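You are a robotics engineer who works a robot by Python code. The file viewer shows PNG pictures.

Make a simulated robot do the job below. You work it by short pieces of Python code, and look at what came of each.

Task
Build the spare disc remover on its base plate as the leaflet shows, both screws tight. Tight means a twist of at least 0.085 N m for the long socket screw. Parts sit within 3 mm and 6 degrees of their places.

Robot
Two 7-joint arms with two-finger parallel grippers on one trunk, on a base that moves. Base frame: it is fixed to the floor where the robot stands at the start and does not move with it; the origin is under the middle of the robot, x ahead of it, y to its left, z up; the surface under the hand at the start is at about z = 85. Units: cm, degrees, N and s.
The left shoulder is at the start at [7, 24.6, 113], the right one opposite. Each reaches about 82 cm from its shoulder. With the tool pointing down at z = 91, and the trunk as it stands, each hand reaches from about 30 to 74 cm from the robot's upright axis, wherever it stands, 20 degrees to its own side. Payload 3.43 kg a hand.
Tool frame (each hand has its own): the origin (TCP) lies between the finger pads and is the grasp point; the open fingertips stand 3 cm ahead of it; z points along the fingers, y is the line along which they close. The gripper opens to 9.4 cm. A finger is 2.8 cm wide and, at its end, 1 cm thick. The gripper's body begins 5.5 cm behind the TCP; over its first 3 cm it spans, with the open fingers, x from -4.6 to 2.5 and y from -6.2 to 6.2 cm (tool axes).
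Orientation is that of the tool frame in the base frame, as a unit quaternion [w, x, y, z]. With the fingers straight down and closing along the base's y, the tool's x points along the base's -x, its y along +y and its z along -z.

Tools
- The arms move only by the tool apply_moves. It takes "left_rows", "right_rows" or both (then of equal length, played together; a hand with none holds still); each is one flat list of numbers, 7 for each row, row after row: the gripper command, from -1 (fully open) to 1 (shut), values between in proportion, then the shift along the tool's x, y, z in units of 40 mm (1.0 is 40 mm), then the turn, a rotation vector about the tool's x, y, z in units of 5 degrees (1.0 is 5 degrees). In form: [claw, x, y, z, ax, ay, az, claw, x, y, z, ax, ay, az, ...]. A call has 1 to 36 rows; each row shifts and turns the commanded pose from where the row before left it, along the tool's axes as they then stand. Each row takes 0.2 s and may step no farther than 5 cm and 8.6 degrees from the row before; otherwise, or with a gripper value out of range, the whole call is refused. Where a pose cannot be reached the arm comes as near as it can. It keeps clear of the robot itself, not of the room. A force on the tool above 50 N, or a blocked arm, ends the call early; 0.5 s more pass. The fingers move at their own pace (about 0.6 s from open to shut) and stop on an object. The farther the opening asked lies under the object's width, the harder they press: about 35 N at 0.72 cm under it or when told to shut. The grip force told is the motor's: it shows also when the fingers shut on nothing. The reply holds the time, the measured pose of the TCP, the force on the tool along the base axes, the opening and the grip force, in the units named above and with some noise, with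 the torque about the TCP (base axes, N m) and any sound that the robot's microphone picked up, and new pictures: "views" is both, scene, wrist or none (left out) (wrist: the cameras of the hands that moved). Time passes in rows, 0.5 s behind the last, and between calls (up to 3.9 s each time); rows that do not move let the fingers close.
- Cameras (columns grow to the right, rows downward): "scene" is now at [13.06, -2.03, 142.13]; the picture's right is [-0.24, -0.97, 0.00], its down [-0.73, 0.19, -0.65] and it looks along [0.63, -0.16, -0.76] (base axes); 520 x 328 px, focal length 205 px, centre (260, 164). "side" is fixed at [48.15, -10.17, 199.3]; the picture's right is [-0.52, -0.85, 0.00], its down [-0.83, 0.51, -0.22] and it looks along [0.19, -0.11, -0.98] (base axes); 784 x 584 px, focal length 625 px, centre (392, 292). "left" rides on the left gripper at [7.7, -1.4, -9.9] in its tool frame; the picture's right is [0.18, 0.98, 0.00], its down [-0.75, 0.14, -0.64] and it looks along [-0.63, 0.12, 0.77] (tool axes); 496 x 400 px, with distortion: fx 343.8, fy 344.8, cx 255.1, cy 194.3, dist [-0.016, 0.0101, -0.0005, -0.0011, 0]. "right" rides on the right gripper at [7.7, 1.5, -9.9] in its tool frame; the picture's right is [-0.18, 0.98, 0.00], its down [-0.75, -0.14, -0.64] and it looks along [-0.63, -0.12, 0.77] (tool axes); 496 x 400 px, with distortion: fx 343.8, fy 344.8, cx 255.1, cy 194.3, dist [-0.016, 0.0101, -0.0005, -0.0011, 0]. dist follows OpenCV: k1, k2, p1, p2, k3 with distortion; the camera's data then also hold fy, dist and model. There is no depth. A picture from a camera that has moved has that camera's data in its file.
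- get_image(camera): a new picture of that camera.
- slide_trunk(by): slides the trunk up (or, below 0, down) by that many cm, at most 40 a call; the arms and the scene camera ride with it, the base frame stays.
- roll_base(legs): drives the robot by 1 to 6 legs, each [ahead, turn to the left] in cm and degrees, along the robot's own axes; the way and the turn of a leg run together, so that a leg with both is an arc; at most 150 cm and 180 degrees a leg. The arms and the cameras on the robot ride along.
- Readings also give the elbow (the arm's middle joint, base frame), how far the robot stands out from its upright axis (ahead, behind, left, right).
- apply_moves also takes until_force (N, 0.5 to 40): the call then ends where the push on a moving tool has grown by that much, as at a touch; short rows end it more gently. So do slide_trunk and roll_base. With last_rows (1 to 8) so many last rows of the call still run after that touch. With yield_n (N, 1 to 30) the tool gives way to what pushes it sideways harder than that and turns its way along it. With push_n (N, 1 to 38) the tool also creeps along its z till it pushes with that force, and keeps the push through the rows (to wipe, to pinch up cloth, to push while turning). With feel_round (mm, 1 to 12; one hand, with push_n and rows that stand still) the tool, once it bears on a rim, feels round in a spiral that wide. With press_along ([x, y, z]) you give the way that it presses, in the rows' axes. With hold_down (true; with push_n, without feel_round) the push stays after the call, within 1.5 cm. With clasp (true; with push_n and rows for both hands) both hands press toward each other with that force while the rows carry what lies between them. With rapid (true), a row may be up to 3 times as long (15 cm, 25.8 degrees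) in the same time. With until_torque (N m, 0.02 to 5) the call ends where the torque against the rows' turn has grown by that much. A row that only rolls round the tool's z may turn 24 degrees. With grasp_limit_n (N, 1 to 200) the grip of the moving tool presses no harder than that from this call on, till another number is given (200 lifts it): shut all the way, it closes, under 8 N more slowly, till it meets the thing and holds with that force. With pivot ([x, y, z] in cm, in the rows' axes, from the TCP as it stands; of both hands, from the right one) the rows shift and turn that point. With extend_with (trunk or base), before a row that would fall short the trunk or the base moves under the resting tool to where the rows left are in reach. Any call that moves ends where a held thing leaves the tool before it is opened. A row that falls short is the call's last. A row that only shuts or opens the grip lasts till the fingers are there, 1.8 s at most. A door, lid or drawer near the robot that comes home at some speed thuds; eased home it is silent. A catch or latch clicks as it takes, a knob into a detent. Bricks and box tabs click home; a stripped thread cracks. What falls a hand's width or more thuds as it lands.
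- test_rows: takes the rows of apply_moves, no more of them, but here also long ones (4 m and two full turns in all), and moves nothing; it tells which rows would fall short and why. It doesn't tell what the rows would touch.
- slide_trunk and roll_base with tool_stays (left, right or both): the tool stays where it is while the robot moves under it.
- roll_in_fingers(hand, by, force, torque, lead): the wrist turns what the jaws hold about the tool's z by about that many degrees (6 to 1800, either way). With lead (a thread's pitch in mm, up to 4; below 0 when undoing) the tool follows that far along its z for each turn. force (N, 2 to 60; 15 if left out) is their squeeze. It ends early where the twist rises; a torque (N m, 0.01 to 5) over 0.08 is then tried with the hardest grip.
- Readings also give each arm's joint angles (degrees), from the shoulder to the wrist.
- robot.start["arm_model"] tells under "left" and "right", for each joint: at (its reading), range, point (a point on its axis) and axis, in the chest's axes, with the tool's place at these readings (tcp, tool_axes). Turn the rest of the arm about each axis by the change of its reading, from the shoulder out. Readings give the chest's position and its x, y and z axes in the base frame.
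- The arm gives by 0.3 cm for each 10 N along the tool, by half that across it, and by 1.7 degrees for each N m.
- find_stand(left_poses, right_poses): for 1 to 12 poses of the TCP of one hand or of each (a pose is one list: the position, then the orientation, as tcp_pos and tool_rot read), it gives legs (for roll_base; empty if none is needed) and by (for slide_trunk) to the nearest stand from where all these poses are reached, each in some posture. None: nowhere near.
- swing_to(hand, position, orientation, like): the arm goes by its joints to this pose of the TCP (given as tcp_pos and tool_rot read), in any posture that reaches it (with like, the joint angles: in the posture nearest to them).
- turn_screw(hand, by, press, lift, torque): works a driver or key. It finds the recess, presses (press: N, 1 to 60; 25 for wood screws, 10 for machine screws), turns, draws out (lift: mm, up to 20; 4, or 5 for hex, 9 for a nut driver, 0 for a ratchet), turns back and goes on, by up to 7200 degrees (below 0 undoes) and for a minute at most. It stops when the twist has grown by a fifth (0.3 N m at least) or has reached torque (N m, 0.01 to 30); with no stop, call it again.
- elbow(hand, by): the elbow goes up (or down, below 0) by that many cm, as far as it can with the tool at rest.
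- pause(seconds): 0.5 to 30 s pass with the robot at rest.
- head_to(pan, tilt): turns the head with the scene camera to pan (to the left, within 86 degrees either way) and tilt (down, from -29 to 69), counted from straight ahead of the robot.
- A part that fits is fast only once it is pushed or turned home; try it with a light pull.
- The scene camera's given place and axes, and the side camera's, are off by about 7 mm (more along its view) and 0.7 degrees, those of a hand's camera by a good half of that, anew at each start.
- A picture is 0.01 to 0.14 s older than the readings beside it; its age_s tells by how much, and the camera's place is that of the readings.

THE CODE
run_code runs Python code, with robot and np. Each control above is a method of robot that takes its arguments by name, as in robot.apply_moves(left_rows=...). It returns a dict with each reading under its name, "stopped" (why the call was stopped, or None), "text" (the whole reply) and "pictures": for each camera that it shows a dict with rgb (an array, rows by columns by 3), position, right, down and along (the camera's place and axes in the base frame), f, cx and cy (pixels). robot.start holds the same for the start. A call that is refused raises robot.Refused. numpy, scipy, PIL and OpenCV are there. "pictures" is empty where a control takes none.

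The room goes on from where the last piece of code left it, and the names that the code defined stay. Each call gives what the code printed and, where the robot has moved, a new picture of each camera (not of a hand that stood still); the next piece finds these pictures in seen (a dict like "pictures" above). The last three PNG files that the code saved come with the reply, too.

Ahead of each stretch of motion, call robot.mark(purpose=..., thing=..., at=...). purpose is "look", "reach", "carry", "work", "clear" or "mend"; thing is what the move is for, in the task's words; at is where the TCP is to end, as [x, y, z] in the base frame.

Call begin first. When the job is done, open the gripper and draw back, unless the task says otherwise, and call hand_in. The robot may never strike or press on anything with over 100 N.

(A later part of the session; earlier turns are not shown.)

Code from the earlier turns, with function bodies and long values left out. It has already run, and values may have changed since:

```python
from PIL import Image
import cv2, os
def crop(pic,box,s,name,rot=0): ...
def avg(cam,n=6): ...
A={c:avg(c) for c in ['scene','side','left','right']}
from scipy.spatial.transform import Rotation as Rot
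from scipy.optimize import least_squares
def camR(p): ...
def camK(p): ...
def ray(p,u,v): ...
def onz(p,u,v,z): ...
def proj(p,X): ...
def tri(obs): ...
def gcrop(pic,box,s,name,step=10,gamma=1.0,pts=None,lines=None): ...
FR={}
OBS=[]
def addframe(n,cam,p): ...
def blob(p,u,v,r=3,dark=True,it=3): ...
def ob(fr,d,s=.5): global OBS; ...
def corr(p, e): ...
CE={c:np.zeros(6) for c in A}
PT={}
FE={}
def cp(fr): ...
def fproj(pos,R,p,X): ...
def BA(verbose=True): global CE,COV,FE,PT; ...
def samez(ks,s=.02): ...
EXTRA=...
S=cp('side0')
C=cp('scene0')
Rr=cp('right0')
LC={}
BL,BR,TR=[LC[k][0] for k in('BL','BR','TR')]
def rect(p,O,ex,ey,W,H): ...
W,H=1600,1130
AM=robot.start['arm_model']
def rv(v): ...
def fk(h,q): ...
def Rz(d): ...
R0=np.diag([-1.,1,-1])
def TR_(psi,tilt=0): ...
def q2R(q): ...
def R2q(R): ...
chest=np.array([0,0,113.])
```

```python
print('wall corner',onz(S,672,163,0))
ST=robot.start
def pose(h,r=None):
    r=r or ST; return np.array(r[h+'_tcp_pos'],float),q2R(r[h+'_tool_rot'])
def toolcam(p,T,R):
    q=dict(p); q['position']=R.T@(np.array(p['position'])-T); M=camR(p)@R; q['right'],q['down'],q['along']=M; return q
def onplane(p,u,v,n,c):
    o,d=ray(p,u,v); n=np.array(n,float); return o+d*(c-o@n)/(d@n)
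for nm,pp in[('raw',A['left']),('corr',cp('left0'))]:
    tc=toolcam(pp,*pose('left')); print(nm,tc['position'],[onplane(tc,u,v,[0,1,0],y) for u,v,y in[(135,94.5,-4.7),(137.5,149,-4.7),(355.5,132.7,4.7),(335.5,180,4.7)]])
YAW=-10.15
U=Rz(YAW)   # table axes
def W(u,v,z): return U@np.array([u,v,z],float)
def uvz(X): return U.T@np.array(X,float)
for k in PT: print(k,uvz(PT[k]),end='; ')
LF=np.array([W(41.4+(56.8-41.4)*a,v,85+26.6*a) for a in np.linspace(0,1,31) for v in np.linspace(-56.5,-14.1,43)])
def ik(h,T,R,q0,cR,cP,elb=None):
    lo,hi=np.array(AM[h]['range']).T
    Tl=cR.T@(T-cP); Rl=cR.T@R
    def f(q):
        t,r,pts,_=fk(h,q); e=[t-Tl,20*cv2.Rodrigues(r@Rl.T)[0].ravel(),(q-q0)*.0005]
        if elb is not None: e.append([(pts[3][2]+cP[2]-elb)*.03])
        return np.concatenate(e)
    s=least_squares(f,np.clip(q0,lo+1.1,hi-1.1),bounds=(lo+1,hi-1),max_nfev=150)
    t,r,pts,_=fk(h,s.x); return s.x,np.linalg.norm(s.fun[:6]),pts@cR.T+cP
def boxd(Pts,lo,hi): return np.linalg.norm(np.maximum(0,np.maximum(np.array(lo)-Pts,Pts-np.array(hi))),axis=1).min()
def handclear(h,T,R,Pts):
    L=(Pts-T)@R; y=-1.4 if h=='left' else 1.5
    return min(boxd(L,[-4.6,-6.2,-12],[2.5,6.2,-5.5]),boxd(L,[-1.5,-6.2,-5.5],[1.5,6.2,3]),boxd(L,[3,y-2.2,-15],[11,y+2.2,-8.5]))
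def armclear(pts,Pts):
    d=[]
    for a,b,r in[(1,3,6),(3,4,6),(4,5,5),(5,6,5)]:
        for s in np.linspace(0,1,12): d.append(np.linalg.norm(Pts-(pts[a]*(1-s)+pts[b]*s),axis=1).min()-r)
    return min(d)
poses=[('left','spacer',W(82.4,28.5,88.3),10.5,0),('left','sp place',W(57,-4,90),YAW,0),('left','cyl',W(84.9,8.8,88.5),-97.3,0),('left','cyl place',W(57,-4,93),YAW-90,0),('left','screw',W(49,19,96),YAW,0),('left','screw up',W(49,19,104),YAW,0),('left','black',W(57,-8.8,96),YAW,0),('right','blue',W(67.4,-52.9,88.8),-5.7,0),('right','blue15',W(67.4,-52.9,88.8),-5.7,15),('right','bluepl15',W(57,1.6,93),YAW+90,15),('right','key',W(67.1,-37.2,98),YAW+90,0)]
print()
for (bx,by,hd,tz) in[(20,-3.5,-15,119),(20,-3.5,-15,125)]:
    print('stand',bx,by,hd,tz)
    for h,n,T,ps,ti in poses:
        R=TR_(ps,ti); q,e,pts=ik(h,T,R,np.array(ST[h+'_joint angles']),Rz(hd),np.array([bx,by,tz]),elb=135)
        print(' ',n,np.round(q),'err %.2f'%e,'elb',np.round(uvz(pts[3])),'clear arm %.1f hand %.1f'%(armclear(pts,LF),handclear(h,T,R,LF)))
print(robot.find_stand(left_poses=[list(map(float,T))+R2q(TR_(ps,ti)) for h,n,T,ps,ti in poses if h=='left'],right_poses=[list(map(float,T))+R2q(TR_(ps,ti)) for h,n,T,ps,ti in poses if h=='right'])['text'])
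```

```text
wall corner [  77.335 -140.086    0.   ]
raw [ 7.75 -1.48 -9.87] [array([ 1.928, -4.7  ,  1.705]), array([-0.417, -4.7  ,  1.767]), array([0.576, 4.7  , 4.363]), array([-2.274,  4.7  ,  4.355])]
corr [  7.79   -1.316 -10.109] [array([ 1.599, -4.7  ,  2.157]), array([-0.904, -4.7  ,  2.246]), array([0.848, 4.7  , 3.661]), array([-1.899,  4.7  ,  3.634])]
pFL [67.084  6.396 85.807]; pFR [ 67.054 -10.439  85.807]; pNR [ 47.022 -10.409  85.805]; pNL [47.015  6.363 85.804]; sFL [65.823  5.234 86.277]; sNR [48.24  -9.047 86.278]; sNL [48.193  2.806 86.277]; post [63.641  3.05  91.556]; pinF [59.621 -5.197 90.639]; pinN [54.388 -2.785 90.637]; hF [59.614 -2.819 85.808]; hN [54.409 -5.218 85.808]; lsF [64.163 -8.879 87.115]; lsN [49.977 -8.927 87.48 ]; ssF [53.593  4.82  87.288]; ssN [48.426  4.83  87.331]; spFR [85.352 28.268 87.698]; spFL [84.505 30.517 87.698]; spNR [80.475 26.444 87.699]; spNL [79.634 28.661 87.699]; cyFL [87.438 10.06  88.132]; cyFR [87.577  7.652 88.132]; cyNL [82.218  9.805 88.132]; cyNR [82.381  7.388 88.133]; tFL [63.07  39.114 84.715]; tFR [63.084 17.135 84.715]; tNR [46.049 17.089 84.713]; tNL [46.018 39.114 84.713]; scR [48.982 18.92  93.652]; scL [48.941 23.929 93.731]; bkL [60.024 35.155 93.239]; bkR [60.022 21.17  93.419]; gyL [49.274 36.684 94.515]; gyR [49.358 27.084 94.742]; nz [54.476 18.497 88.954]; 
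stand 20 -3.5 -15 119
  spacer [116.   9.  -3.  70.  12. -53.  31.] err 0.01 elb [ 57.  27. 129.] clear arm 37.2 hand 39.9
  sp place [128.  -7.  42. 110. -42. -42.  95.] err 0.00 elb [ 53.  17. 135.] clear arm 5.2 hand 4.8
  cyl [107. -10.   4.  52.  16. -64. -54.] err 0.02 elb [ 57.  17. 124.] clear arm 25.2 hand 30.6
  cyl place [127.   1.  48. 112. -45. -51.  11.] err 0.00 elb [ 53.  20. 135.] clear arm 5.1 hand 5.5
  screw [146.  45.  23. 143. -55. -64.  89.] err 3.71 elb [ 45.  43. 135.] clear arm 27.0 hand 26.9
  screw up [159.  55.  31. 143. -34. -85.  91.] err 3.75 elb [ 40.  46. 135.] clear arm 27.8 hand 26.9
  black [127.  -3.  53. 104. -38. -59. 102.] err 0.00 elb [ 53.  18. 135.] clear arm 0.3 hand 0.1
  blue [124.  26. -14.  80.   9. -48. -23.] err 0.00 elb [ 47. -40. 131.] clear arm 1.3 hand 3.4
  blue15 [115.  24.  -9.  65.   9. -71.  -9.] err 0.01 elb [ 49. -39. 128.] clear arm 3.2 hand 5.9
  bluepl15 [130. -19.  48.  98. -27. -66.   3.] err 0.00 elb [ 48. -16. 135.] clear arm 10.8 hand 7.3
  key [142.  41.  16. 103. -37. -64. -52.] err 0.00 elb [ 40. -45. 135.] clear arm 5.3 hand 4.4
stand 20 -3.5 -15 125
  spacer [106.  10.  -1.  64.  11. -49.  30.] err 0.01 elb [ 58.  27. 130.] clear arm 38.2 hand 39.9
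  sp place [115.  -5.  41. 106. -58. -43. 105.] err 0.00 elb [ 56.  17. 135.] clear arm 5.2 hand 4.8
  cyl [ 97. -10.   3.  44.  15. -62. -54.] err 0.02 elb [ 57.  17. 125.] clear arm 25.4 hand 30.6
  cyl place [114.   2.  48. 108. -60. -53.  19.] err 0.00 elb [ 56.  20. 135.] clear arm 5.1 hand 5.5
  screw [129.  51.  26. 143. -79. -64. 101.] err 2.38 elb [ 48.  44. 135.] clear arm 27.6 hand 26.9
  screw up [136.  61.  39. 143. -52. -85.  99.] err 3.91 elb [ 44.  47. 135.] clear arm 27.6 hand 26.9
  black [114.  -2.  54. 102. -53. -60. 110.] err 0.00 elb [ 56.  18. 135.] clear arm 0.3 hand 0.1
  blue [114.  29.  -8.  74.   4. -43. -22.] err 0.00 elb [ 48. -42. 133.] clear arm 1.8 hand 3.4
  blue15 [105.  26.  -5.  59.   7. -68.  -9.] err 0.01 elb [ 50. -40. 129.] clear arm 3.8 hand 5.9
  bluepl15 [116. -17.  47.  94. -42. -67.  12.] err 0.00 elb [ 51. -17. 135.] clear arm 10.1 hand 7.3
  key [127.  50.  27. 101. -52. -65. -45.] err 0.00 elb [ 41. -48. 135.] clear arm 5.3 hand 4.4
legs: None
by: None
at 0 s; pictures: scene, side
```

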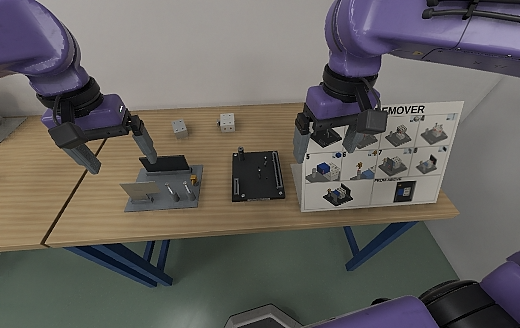

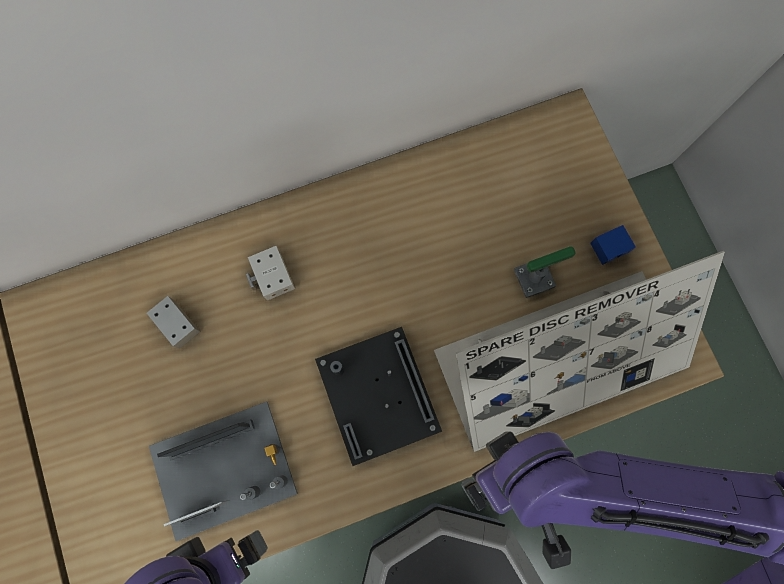

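```python
for i in range(3):
    r=robot.get_image(camera='left'); p=r['pictures']['left']; print(r.keys(),p['position'],np.round(p['along'],4).tolist())
def montage(items,name,cols=2):
    ims=[]
    for it in items:
        gcrop(it[0],it[1],it[2],'/tmp/_t.png',**(it[3] if len(it)>3 else {})); ims.append(Image.open('/tmp/_t.png').copy())
    os.remove('/tmp/_t.png')
    w=max(i.width for i in ims);h=max(i.height for i in ims)
    M=Image.new('RGB',(w*cols,h*((len(ims)+cols-1)//cols)))
    for k,i in enumerate(ims): M.paste(i,((k%cols)*w,(k//cols)*h))
    M.save(name)
montage([(A['left'],(95,80,165,170),8),(A['left'],(320,115,390,205),8)],'a.png')
montage([(A['right'],(110,125,180,215),8),(A['right'],(340,88,410,178),8)],'b.png')
g=dict(gamma=.5)
montage([(A['left'],(u-20,v-20,u+20,v+20),9,g) for u,v in[(48,265),(145,276),(358,299),(436,307)]]+[(A['right'],(u-20,v-20,u+20,v+20),9,g) for u,v in[(51,328),(130,320),(346,296),(444,285)]],'c.png',4)
```

```text
dict_keys(['stopped', 'text', 'taken', 'pictures']) [ 37.53  15.42 123.95] [0.6324, 0.1196, -0.7653]
dict_keys(['stopped', 'text', 'taken', 'pictures']) [ 37.53  15.42 123.95] [0.6324, 0.1196, -0.7653]
dict_keys(['stopped', 'text', 'taken', 'pictures']) [ 37.53  15.42 123.95] [0.6324, 0.1196, -0.7653]
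at 0 s; pictures: a.png, b.png, c.png
```

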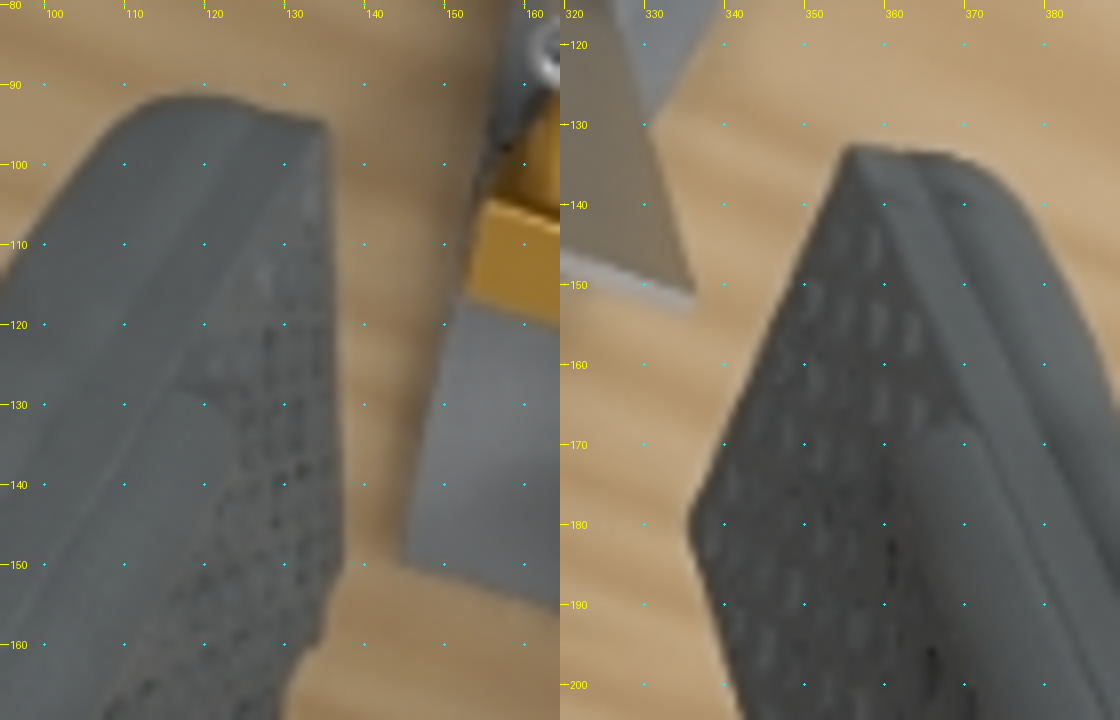

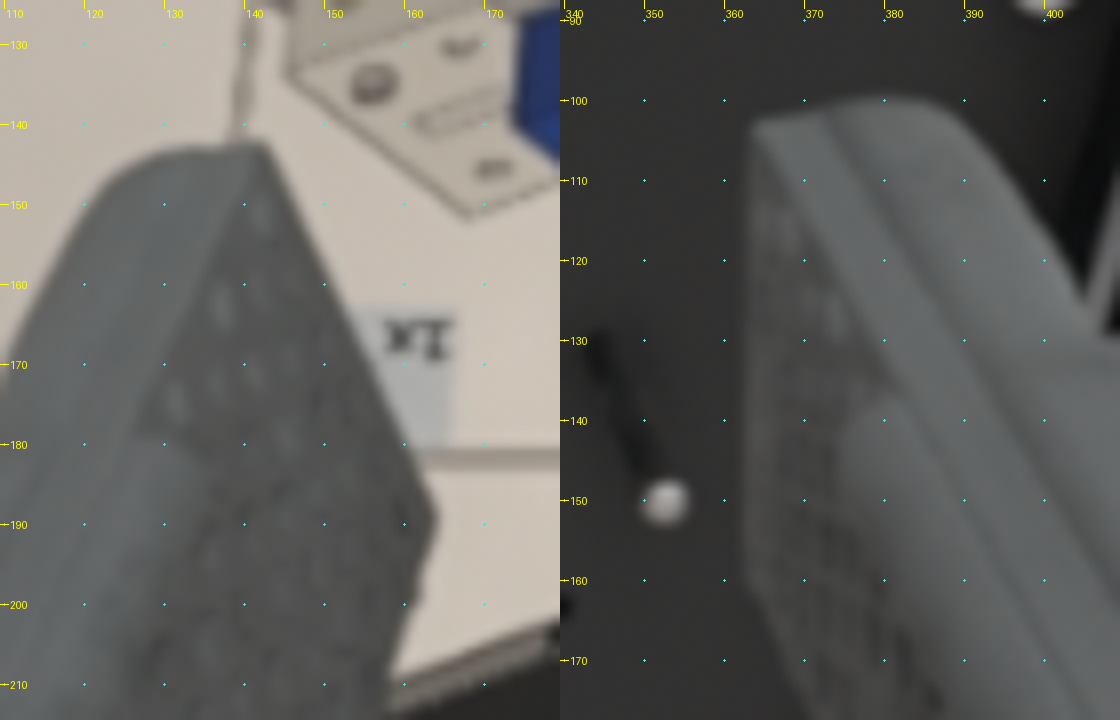

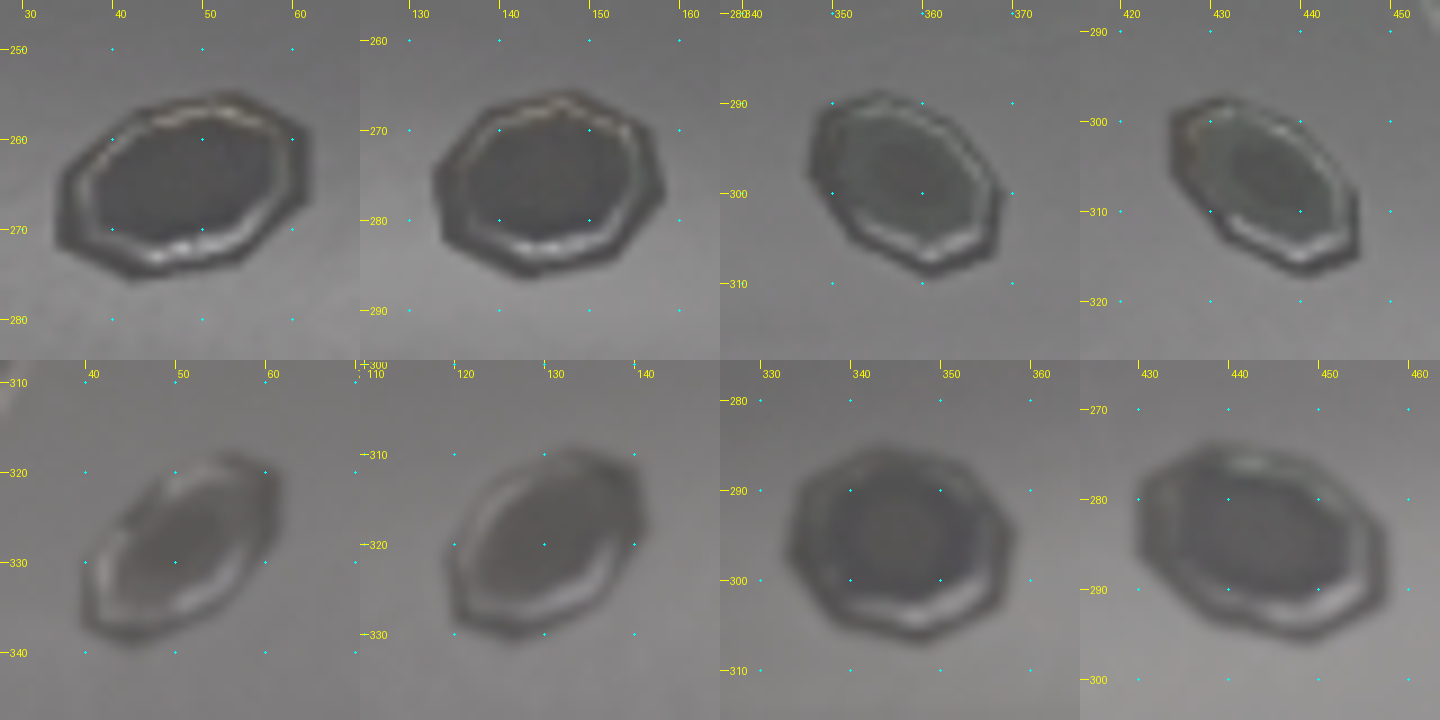

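```python
MNT={'left':[],'right':[]}
def logmount(r):
    for h in('left','right'):
        if h in r.get('pictures',{}) and h+'_tcp_pos' in r:
            q=toolcam(r['pictures'][h],*pose(h,r)); MNT[h].append((q['position'],camR(q)))
logmount(robot.start)
def nomcam(h):
    q={k:v for k,v in A[h].items() if k not in('rgb','f32')}
    q['position']=np.mean([m[0] for m in MNT[h]],0); q['right'],q['down'],q['along']=np.mean([m[1] for m in MNT[h]],0); return q
for h in MNT: print(h,nomcam(h)['position'],camR(nomcam(h)))
TOBS={'left':[('tip',1,-1,9.4,135.3,94.4),('tip',-1,-1,9.4,137.5,149.5),('tip',1,1,9.4,355.2,132.4),('tip',-1,1,9.4,335.1,180.3),('b2',0,-1,0,48,265.3),('b1',0,-1,0,145.5,276),('b1',0,1,0,358.1,299),('b2',0,1,0,436,307.3)],
 'right':[('tip',1,-1,9.4,142.7,141.9),('tip',-1,-1,9.4,164.6,189),('tip',1,1,9.4,363.3,102.4),('tip',-1,1,9.4,362.3,158.7),('b2',0,-1,0,50.7,328.6),('b1',0,-1,0,130.2,320),('b1',0,1,0,345.7,296),('b2',0,1,0,443.6,284.8)]}
TH=np.array([1.35,3.0,0,2.5,1.9,3.5,-6.3,0]); TH0=TH.copy(); THS=np.array([.1,.05,.04,.1,1,1,1,.03])
def toolpts(h,th):
    a,zt,dw,xb,y1,y2,zb,x0=th; X=[]
    for k,sx,sy,w,u,v in TOBS[h]:
        X.append([x0+sx*a,sy*(w/2+dw),zt] if k=='tip' else [xb,sy*(y1 if k=='b1' else y2),zb])
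    return np.array(X),np.array([o[4:6] for o in TOBS[h]])
def BA(verbose=True):
    global CE,PT,FE,TH,SD
    cams=list(CE); cnt={}
    for o in OBS: cnt.setdefault(o[1],[]).append(o)
    names=[k for k in cnt if len(cnt[k])>=2]
    for k in names:
        if k not in PT: PT[k]=tri([(cp(o[0]),o[2],o[3]) for o in cnt[k]])[0]
    used=[f for f in FR if any(o[0]==f and o[1] in names for o in OBS)]
    frs=[f for f in used if FR[f][0]!='side']
    x0=np.r_[np.concatenate([CE[c] for c in cams]),np.concatenate([FE.get(f,np.zeros(6)) for f in frs]),TH,np.concatenate([PT[k] for k in names])]
    n1=6*len(cams); n3=n1+6*len(frs); n2=n3+len(TH)
    G={}
    for f in used:
        oo=[o for o in OBS if o[0]==f and o[1] in names]
        G[f]=(np.array([names.index(o[1]) for o in oo]),np.array([[o[2],o[3]] for o in oo]),np.array([o[4] for o in oo]),camR(FR[f][1]),np.array(FR[f][1]['position']))
    NC={h:(nomcam(h),camR(nomcam(h))) for h in MNT}
    def res(x,det=False):
        X=x[n2:].reshape(-1,3); r=[]; D={}
        for f,(idx,uv,s,R,pos) in G.items():
            cam,p=FR[f]; e=x[6*cams.index(cam):][:6]
            if f in frs: e=e+x[n1+6*frs.index(f):][:6]
            d=fproj(pos+R.T@e[:3],rv(e[3:6]).T@R,p,X[idx])-uv
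            r.append((d/s[:,None]).ravel())
            if det: D[f]={names[i]:dd for i,dd in zip(idx,d)}
        for h,(p,R) in NC.items():
            e=x[6*cams.index(h):][:6]; Xt,uv=toolpts(h,x[n3:n2])
            d=fproj(p['position']+R.T@e[:3],rv(e[3:6]).T@R,p,Xt)-uv; r.append(d.ravel()/.6)
            if det: D[h+'T']=dict(enumerate(d))
        if det: return D
        r.append((x[n3:n2]-TH0)/THS)
        for i,c in enumerate(cams):
            k=.55 if c in('left','right') else 1
            r.append(x[6*i:6*i+6]/(k*np.array([.4,.4,.6,.007,.007,.007])))
        r.append((x[n1:n3].reshape(-1,6)/np.array([.03,.03,.03,.0012,.0012,.0012])).ravel())
        Pd=dict(zip(names,X))
        for fn in EXTRA: r.append(np.array(fn(Pd),float))
        return np.concatenate(r)
    s=least_squares(res,x0,loss='soft_l1',f_scale=2,x_scale='jac')
    x=s.x; sd=np.sqrt(np.diag(np.linalg.pinv(s.jac.T@s.jac)))
    for i,c in enumerate(cams): CE[c]=x[6*i:6*i+6]
    for i,f in enumerate(frs): FE[f]=x[n1+6*i:n1+6*i+6]
    TH=x[n3:n2]; SD={}
    for i,k in enumerate(names): PT[k]=x[n2+3*i:n2+3*i+3]; SD[k]=sd[n2+3*i:n2+3*i+3]
    D=res(x,True); print('TH',TH)
    for i,c in enumerate(cams): print(c,CE[c][:3],np.degrees(CE[c][3:]),'sd',sd[6*i:6*i+3],np.degrees(sd[6*i+3:6*i+6]))
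    for f in D:
        e=np.array(list(D[f].values())); print(f,'rms %.2f'%np.sqrt((e**2).mean()),{k:np.round(v,1).tolist() for k,v in D[f].items() if np.abs(v).max()>1.1},end='; ')
    print()
    for k in names:
        if verbose is True or (verbose and k in verbose): print(k,'uvz',uvz(PT[k]),SD[k])
BA(['pinF','pinN','spFL','spNR','cyFL','cyNR','tNR','scR'])
```

```text
left [ 7.75 -1.48 -9.87] [[ 0.185  0.983 -0.001]
 [-0.752  0.141 -0.644]
 [-0.632  0.12   0.765]]
right [ 7.687  1.375 -9.943] [[-0.184  0.983  0.001]
 [-0.754 -0.141 -0.642]
 [-0.631 -0.119  0.767]]
TH [ 1.346  2.998 -0.007  2.393  2.109  3.843 -6.273  0.003]
scene [-0.026  0.053  0.512] [-0.48   0.206  0.172] sd [0.238 0.28  0.199] [0.245 0.202 0.162]
side [ 0.061 -0.023  0.543] [ 0.111 -0.103 -0.586] sd [0.308 0.333 0.273] [0.184 0.159 0.128]
left [ 0.414  0.093 -0.369] [-0.058  0.24   0.003] sd [0.027 0.055 0.12 ] [0.146 0.109 0.078]
right [ 0.032 -0.331 -0.242] [0.126 0.111 0.355] sd [0.031 0.055 0.119] [0.146 0.118 0.083]
scene0 rms 0.19 {}; side0 rms 0.11 {}; left0 rms 0.20 {}; right0 rms 0.12 {}; leftT rms 0.16 {}; rightT rms 0.28 {}; 
pinF uvz [59.276 -4.879 90.756] [0.154 0.088 0.209]
pinN uvz [54.06  -2.469 90.755] [0.139 0.08  0.209]
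spFL uvz [84.101 30.742 87.863] [0.271 0.149 0.341]
spNR uvz [80.079 26.682 87.864] [0.249 0.135 0.341]
cyFL uvz [87.013 10.336 88.253] [0.263 0.125 0.331]
cyNR uvz [81.971  7.674 88.253] [0.24  0.117 0.331]
tNR uvz [45.737 17.375 84.92 ] [0.126 0.074 0.238]
scR uvz [48.679 19.18  93.821] [0.126 0.068 0.216]
at 0 s; pictures: none, as the robot has not moved
```

```python
from scipy.spatial.transform import Slerp
from scipy.ndimage import gaussian_filter1d
ST=dict(robot.start); GR={'left':-1.,'right':-1.}
def claw(w): return float(np.clip(1-2*w/9.4,-1,1))
def psi_of(R): return np.degrees(np.arctan2(-R[0,1],R[1,1]))
def upd(r,h=None,full=False):
    ST.update({k:v for k,v in r.items() if k!='pictures'}); logmount(r)
    if full: print(r['text']); return r
    known=('time_s','left_','right_','trunk travel','robot x','stands out','chest','head pan')
    ex=[l for l in r['text'].split('\n') if not l.startswith(known)]
    for hh in([h] if h else ['left','right']):
        T,R=pose(hh); print(hh,'t',r.get('time_s'),'uvz',np.round(uvz(T),2),'psi %.1f'%(psi_of(R)-YAW),'zax',np.round(np.degrees(uvz(R[:,2])[:2]),1),'F',np.round(uvz(r[hh+'_force']),1),'M',np.round(uvz(r[hh+'_torque']),3),'w',r[hh+'_gripper_width'],'g',r[hh+'_grip_force'],'q',np.round(r[hh+'_joint angles']))
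    print('   stopped:',r['stopped'],ex)
    return r
def plan(T0,R0_,wps,v=4.0,w=8.0,blend=2.0,acc=1.4):
    # wps: list of (T,R[,claw]); returns list of (T,R,claw or None) per row, eased and with rounded corners
    Ts=[np.array(T0,float)]+[np.array(p[0],float) for p in wps]; Rs=[R0_]+[p[1] for p in wps]
    s=[0]
    for i in range(len(wps)):
        s.append(s[-1]+max(np.linalg.norm(Ts[i+1]-Ts[i]),np.degrees(np.linalg.norm(Rot.from_matrix(Rs[i].T@Rs[i+1]).as_rotvec()))*v/w,1e-3))
    s=np.array(s); Ltot=s[-1]; sl=Slerp(s,Rot.from_matrix(np.array(Rs)))
    n=1
    while True:
        st=np.minimum(v,acc*np.minimum(np.arange(1,n+1),np.arange(n,0,-1))-acc*.3)
        if st.sum()>=Ltot: break
        n+=1
    ss=np.minimum(np.cumsum(st)/st.sum()*Ltot,Ltot); out=[]; Ta=np.array(Ts)
    for x in ss:
        b=min(blend,x,Ltot-x); xs=np.linspace(x-b,x+b,21)
        T=np.array([np.interp(xs,s,Ta[:,k]).mean() for k in range(3)])
        i=min(np.searchsorted(s,x-1e-9)-1,len(wps)-1); i=max(i,0)
        out.append((T,sl([x]).as_matrix()[0],wps[i][2] if len(wps[i])>2 else None))
    return out
def torows(h,T,R,pl):
    rows=[]; g=GR[h]
    for T1,R1,c in pl:
        if c is not None: g=c
        rows+=[g]+list(R.T@(T1-T)/4)+list(np.degrees(Rot.from_matrix(R.T@R1).as_rotvec())/5); T,R=T1,R1
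    return [float(x) for x in rows],g
def go(h,wps,v=4.0,w=8.0,blend=2.0,acc=1.4,test=False,still=0,start=None,**kw):
    T,R=start or pose(h); pl=plan(T,R,wps,v,w,blend,acc); pl+=[pl[-1]]*still
    rows,g=torows(h,T,R,pl)
    if test:
        print(len(pl),'rows; leaflet clearance %.1f'%min(handclear(h,a,b,LF) for a,b,_ in pl),robot.test_rows(**{h+'_rows':rows})['text']); return pl
    kw.setdefault('views','wrist')
    r=robot.apply_moves(**{h+'_rows':rows},**kw); GR[h]=g
    return upd(r,h)
def mark(p,t,at): robot.mark(purpose=p,thing=t,at=[round(float(x),1) for x in at])
wp=[(W(42,-44,118),TR_(YAW))]
go('right',wp,test=True)
mark('clear','leaflet',wp[-1][0])
r=go('right',wp)
print(r['text'])
A1=avg('right',4); crop(A1,(0,0,496,310),2.8,'a.png',180)
```

```text
10 rows; leaflet clearance 12.8 right hand would fall short: row 6, 7, 8, 9, 10 (row 6: joint 1, 6 at its end (1 is at the shoulder); short by 2.0 cm and 1.0 degrees; another posture of the arm reaches the last pose; with extend_with the robot looks for a place from which the rows are in reach)
right t 1.8 uvz [ 41.53 -31.47 117.02] psi 4.2 zax [0.3 0.3] F [ 0.5 -0.5 -0.5] M [ 0.021 -0.006  0.   ] w 9.42 g 0.1 q [ 170.   81.   47.  115.   10. -164.  116.]
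   stopped: None ['right hand out of reach, approached as far as the arm can: row 6 (row 6: joint 1, 6 at its end (1 is at the shoulder); short by 1.6 cm and 1.0 degrees)', "right joints allow a turn about the tool's z of: [50.0, -280.0]"]
time_s: 1.8
left_tcp_pos: [45.3, 16.94, 114.05]
left_tool_rot: [0.0, 0.0, 1.0, 0.0]
left_force: [0.0, 0.1, 0.2]
left_torque: [-0.02, -0.01, 0.0]
left_gripper_width: 9.4
left_grip_force: 0.0
left_joint angles: [157.0, 30.7, 40.8, 102.2, -8.6, -97.2, 71.3]
left_elbow: [18.85, 37.7, 136.14]
right_tcp_pos: [35.33, -38.3, 117.02]
right_tool_rot: [0.003, 0.052, 0.999, 0.002]
right_force: [0.4, -0.6, -0.5]
right_torque: [0.02, -0.01, 0.0]
right_gripper_width: 9.42
right_grip_force: 0.1
right_joint angles: [169.7, 81.3, 47.0, 114.6, 9.7, -163.7, 115.5]
right_elbow: [10.26, -52.91, 119.12]
right hand out of reach, approached as far as the arm can: row 6 (row 6: joint 1, 6 at its end (1 is at the shoulder); short by 1.6 cm and 1.0 degrees)
right joints allow a turn about the tool's z of: [50.0, -280.0]
trunk travel left (down, up): [-71.0, 13.0]
robot x, y, heading: [-0.23, 0.1, 0.0]
stands out: [50.9, 27.2, 45.6, 59.8]
chest position: [0.07, -0.06, 113.08]
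chest axes: [[1.0, 0.0, -0.0002], [0.0, 1.0, -0.0003], [0.0002, 0.0003, 1.0]]
head pan, tilt: [-14.2, 49.3]
at 2 s; pictures: scene, right, side, a.png
```

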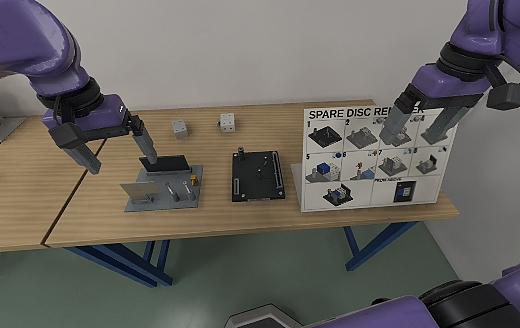

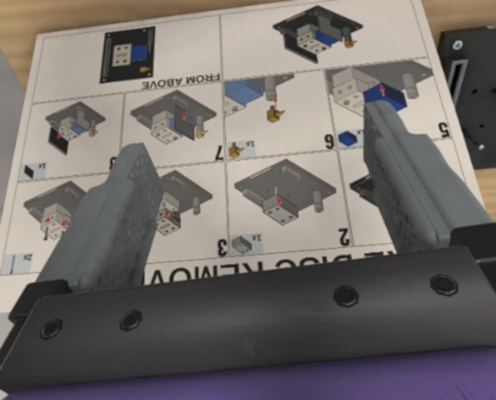

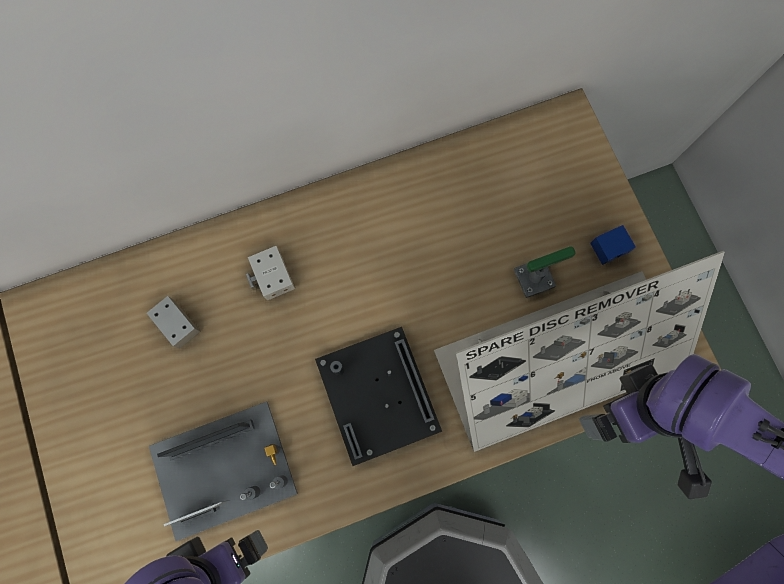

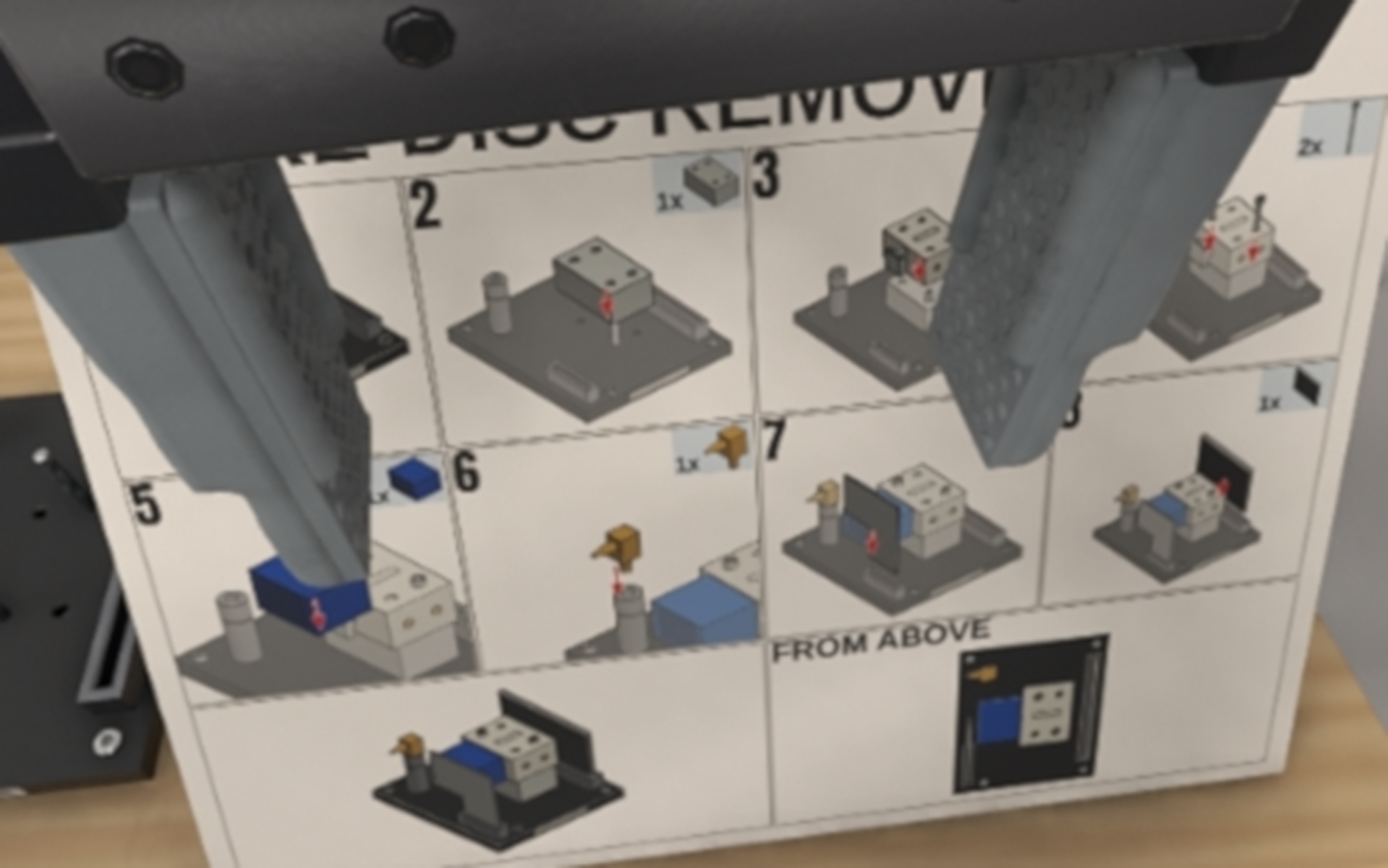

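```python
def go(h,wps,v=4.0,w=8.0,blend=2.0,acc=1.4,test=False,still=0,start=None,**kw):
    T,R=start or pose(h); pl=plan(T,R,wps,v,w,blend,acc); pl+=[pl[-1]]*still
    rows,g=torows(h,T,R,pl)
    tx=robot.test_rows(**{h+'_rows':rows})['text']
    if test:
        print(len(pl),'rows; leaflet clearance %.1f'%min(handclear(h,a,b,LF) for a,b,_ in pl),tx); return pl
    if 'would fall short' in tx: raise RuntimeError(tx)
    kw.setdefault('views','wrist')
    r=robot.apply_moves(**{h+'_rows':rows},**kw); GR[h]=g
    return upd(r,h)
addframe('right1','right',A1)
p=cp('right1')
a=rect(p,BL+TR-BR,(BR-BL)/2400,(BR-TR)/1700,2400,1700); a=np.clip(a*1.25,0,255).astype(np.uint8)
Image.fromarray(a[650:1700,1200:2400]).save('a.png')
gcrop(A1,(90,18,170,92),13,'b.png',gamma=.6)
gcrop(A1,(430,20,496,190),6,'c.png',gamma=.6)
```

```text
at 2 s; pictures: a.png, b.png, c.png
```

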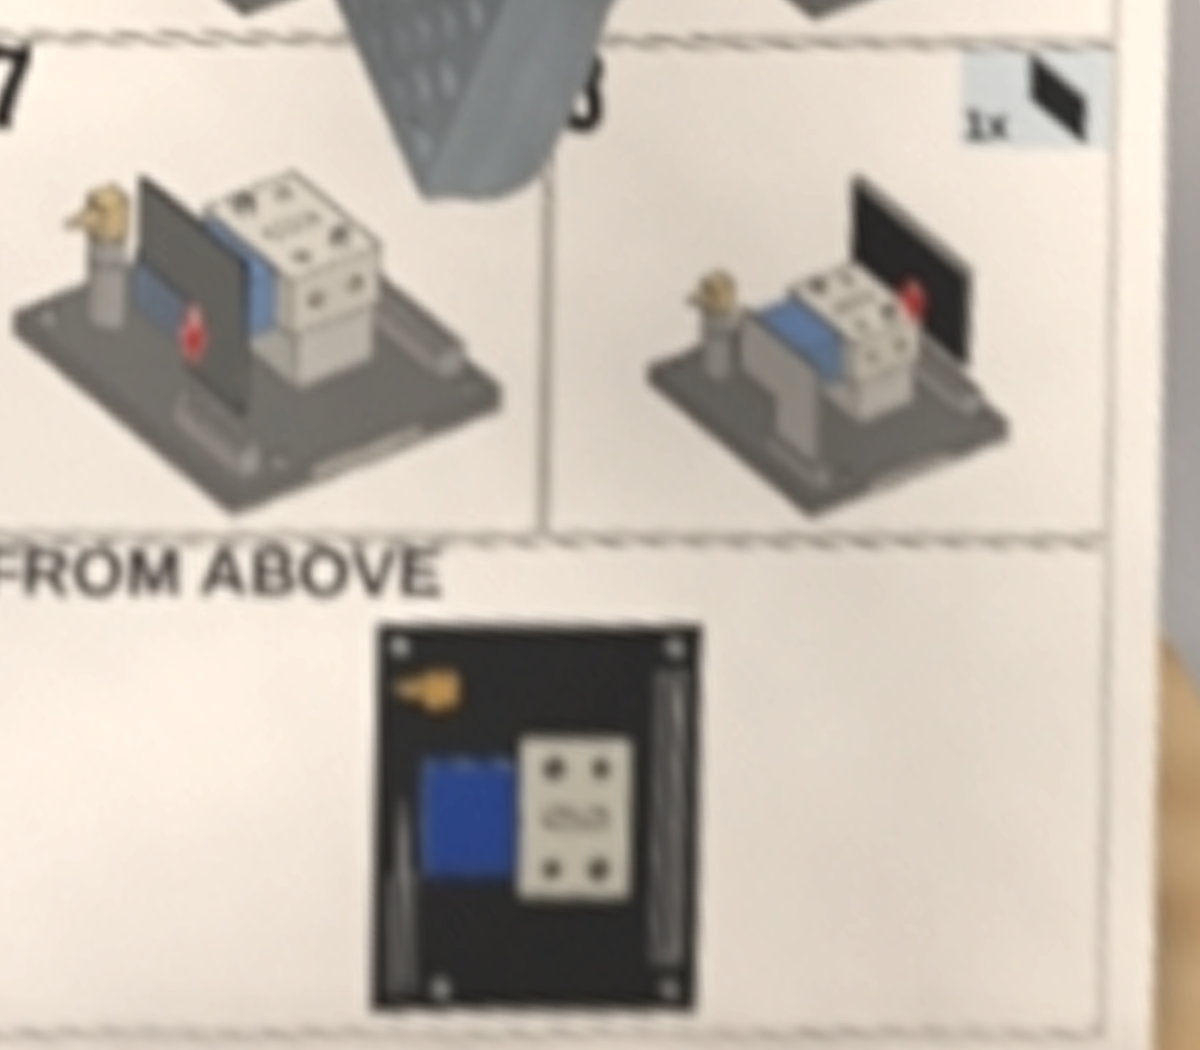

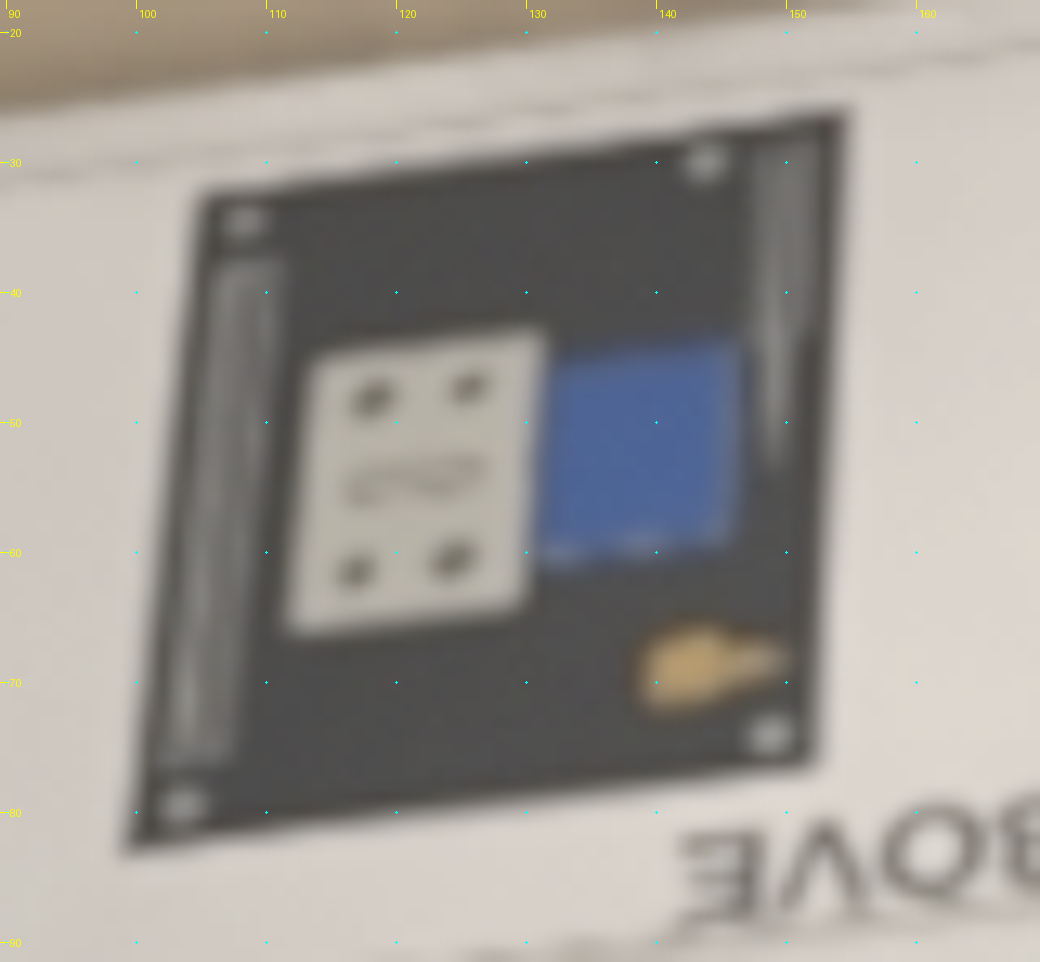

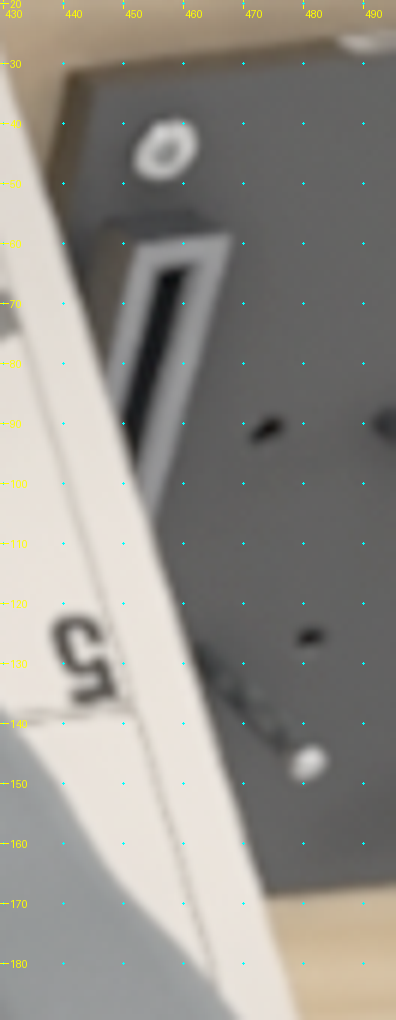

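```python
ob('right1',dict(sNR=(457.3,44.9),hN=blob(A1,473.9,91,4),hF=blob(A1,481.1,125.5,4),pinF=blob(A1,481,146.6,4.5,False),lsN=(458.3,64)),.5)
mark('reach','spacer block',[65.9,2.3,114])
r=upd(robot.roll_base(legs=[[18,-15]]),full=True)
```

```text
time_s: 4.0
left_tcp_pos: [65.63, 2.57, 114.09]
left_tool_rot: [0.002, 0.127, 0.992, 0.0]
left_force: [-1.2, 0.2, 0.6]
left_torque: [-0.03, 0.01, 0.03]
left_gripper_width: 9.4
left_grip_force: 0.0
left_joint angles: [157.0, 30.6, 40.8, 102.1, -8.6, -97.2, 71.3]
left_elbow: [45.59, 29.32, 135.73]
right_tcp_pos: [41.85, -48.2, 117.19]
right_tool_rot: [0.003, 0.179, 0.984, 0.0]
right_force: [0.5, 0.8, -0.1]
right_torque: [-0.03, 0.0, -0.03]
right_gripper_width: 9.42
right_grip_force: 0.0
right_joint angles: [169.8, 81.1, 46.9, 114.5, 9.7, -163.8, 115.6]
right_elbow: [13.83, -56.06, 119.09]
trunk travel left (down, up): [-71.0, 13.0]
robot x, y, heading: [17.62, -1.9, -14.8]
stands out: [50.8, 27.2, 45.5, 59.8]
chest position: [17.44, -2.21, 113.05]
chest axes: [[0.9673, -0.2536, 0.0008], [0.2536, 0.9673, -0.0002], [-0.0008, 0.0004, 1.0]]
head pan, tilt: [-14.2, 49.3]
at 4 s; pictures: scene, right, left, side
```

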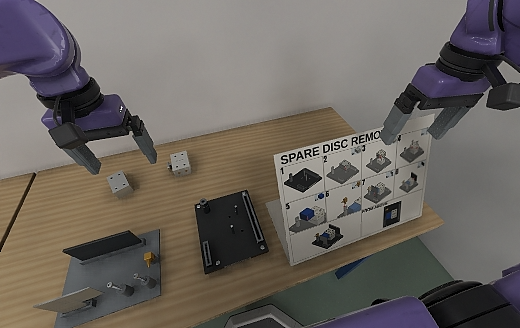

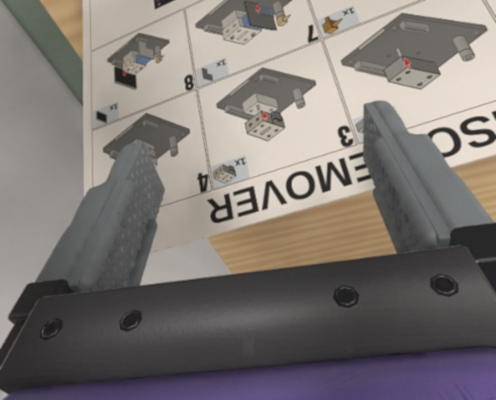

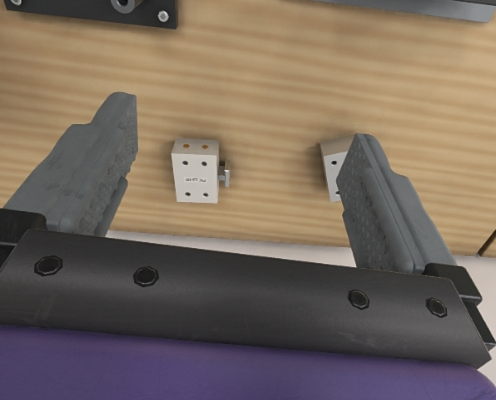

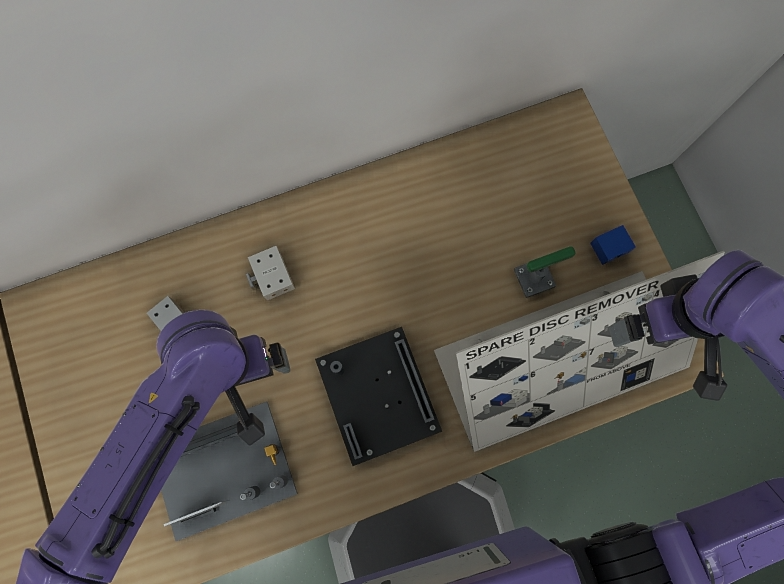

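```python
def snap(cam,name,n=4):
    p=avg(cam,n); addframe(name,cam,p)
    if cam in MNT:
        q=toolcam(p,*pose(cam)); MNT[cam].append((q['position'],camR(q)))
    return p
def pred(fr,ks): return {k:proj(cp(fr),PT[k])[0] for k in ks}
L2=snap('left','left2'); C2=snap('scene','scene2')
print([m[0] for m in MNT['left']],[m[0] for m in MNT['right']])
ks=list(PT)
montage([(L2,(165,130,240,210),8,dict(pts=pred('left2',ks).values())),(L2,(305,125,365,205),8,dict(pts=pred('left2',ks).values()))],'a.png')
gcrop(L2,(0,0,200,40),7,'b.png',pts=pred('left2',ks).values(),gamma=.7)
gcrop(C2,(95,140,280,305),7,'c.png',pts=pred('scene2',ks).values(),gamma=.7)
```

```text
[array([ 7.75, -1.48, -9.87]), array([ 7.704, -1.37 , -9.891])] [array([ 7.687,  1.375, -9.943]), array([  7.877,   1.507, -10.059])]
at 4 s; pictures: a.png, b.png, c.png
```

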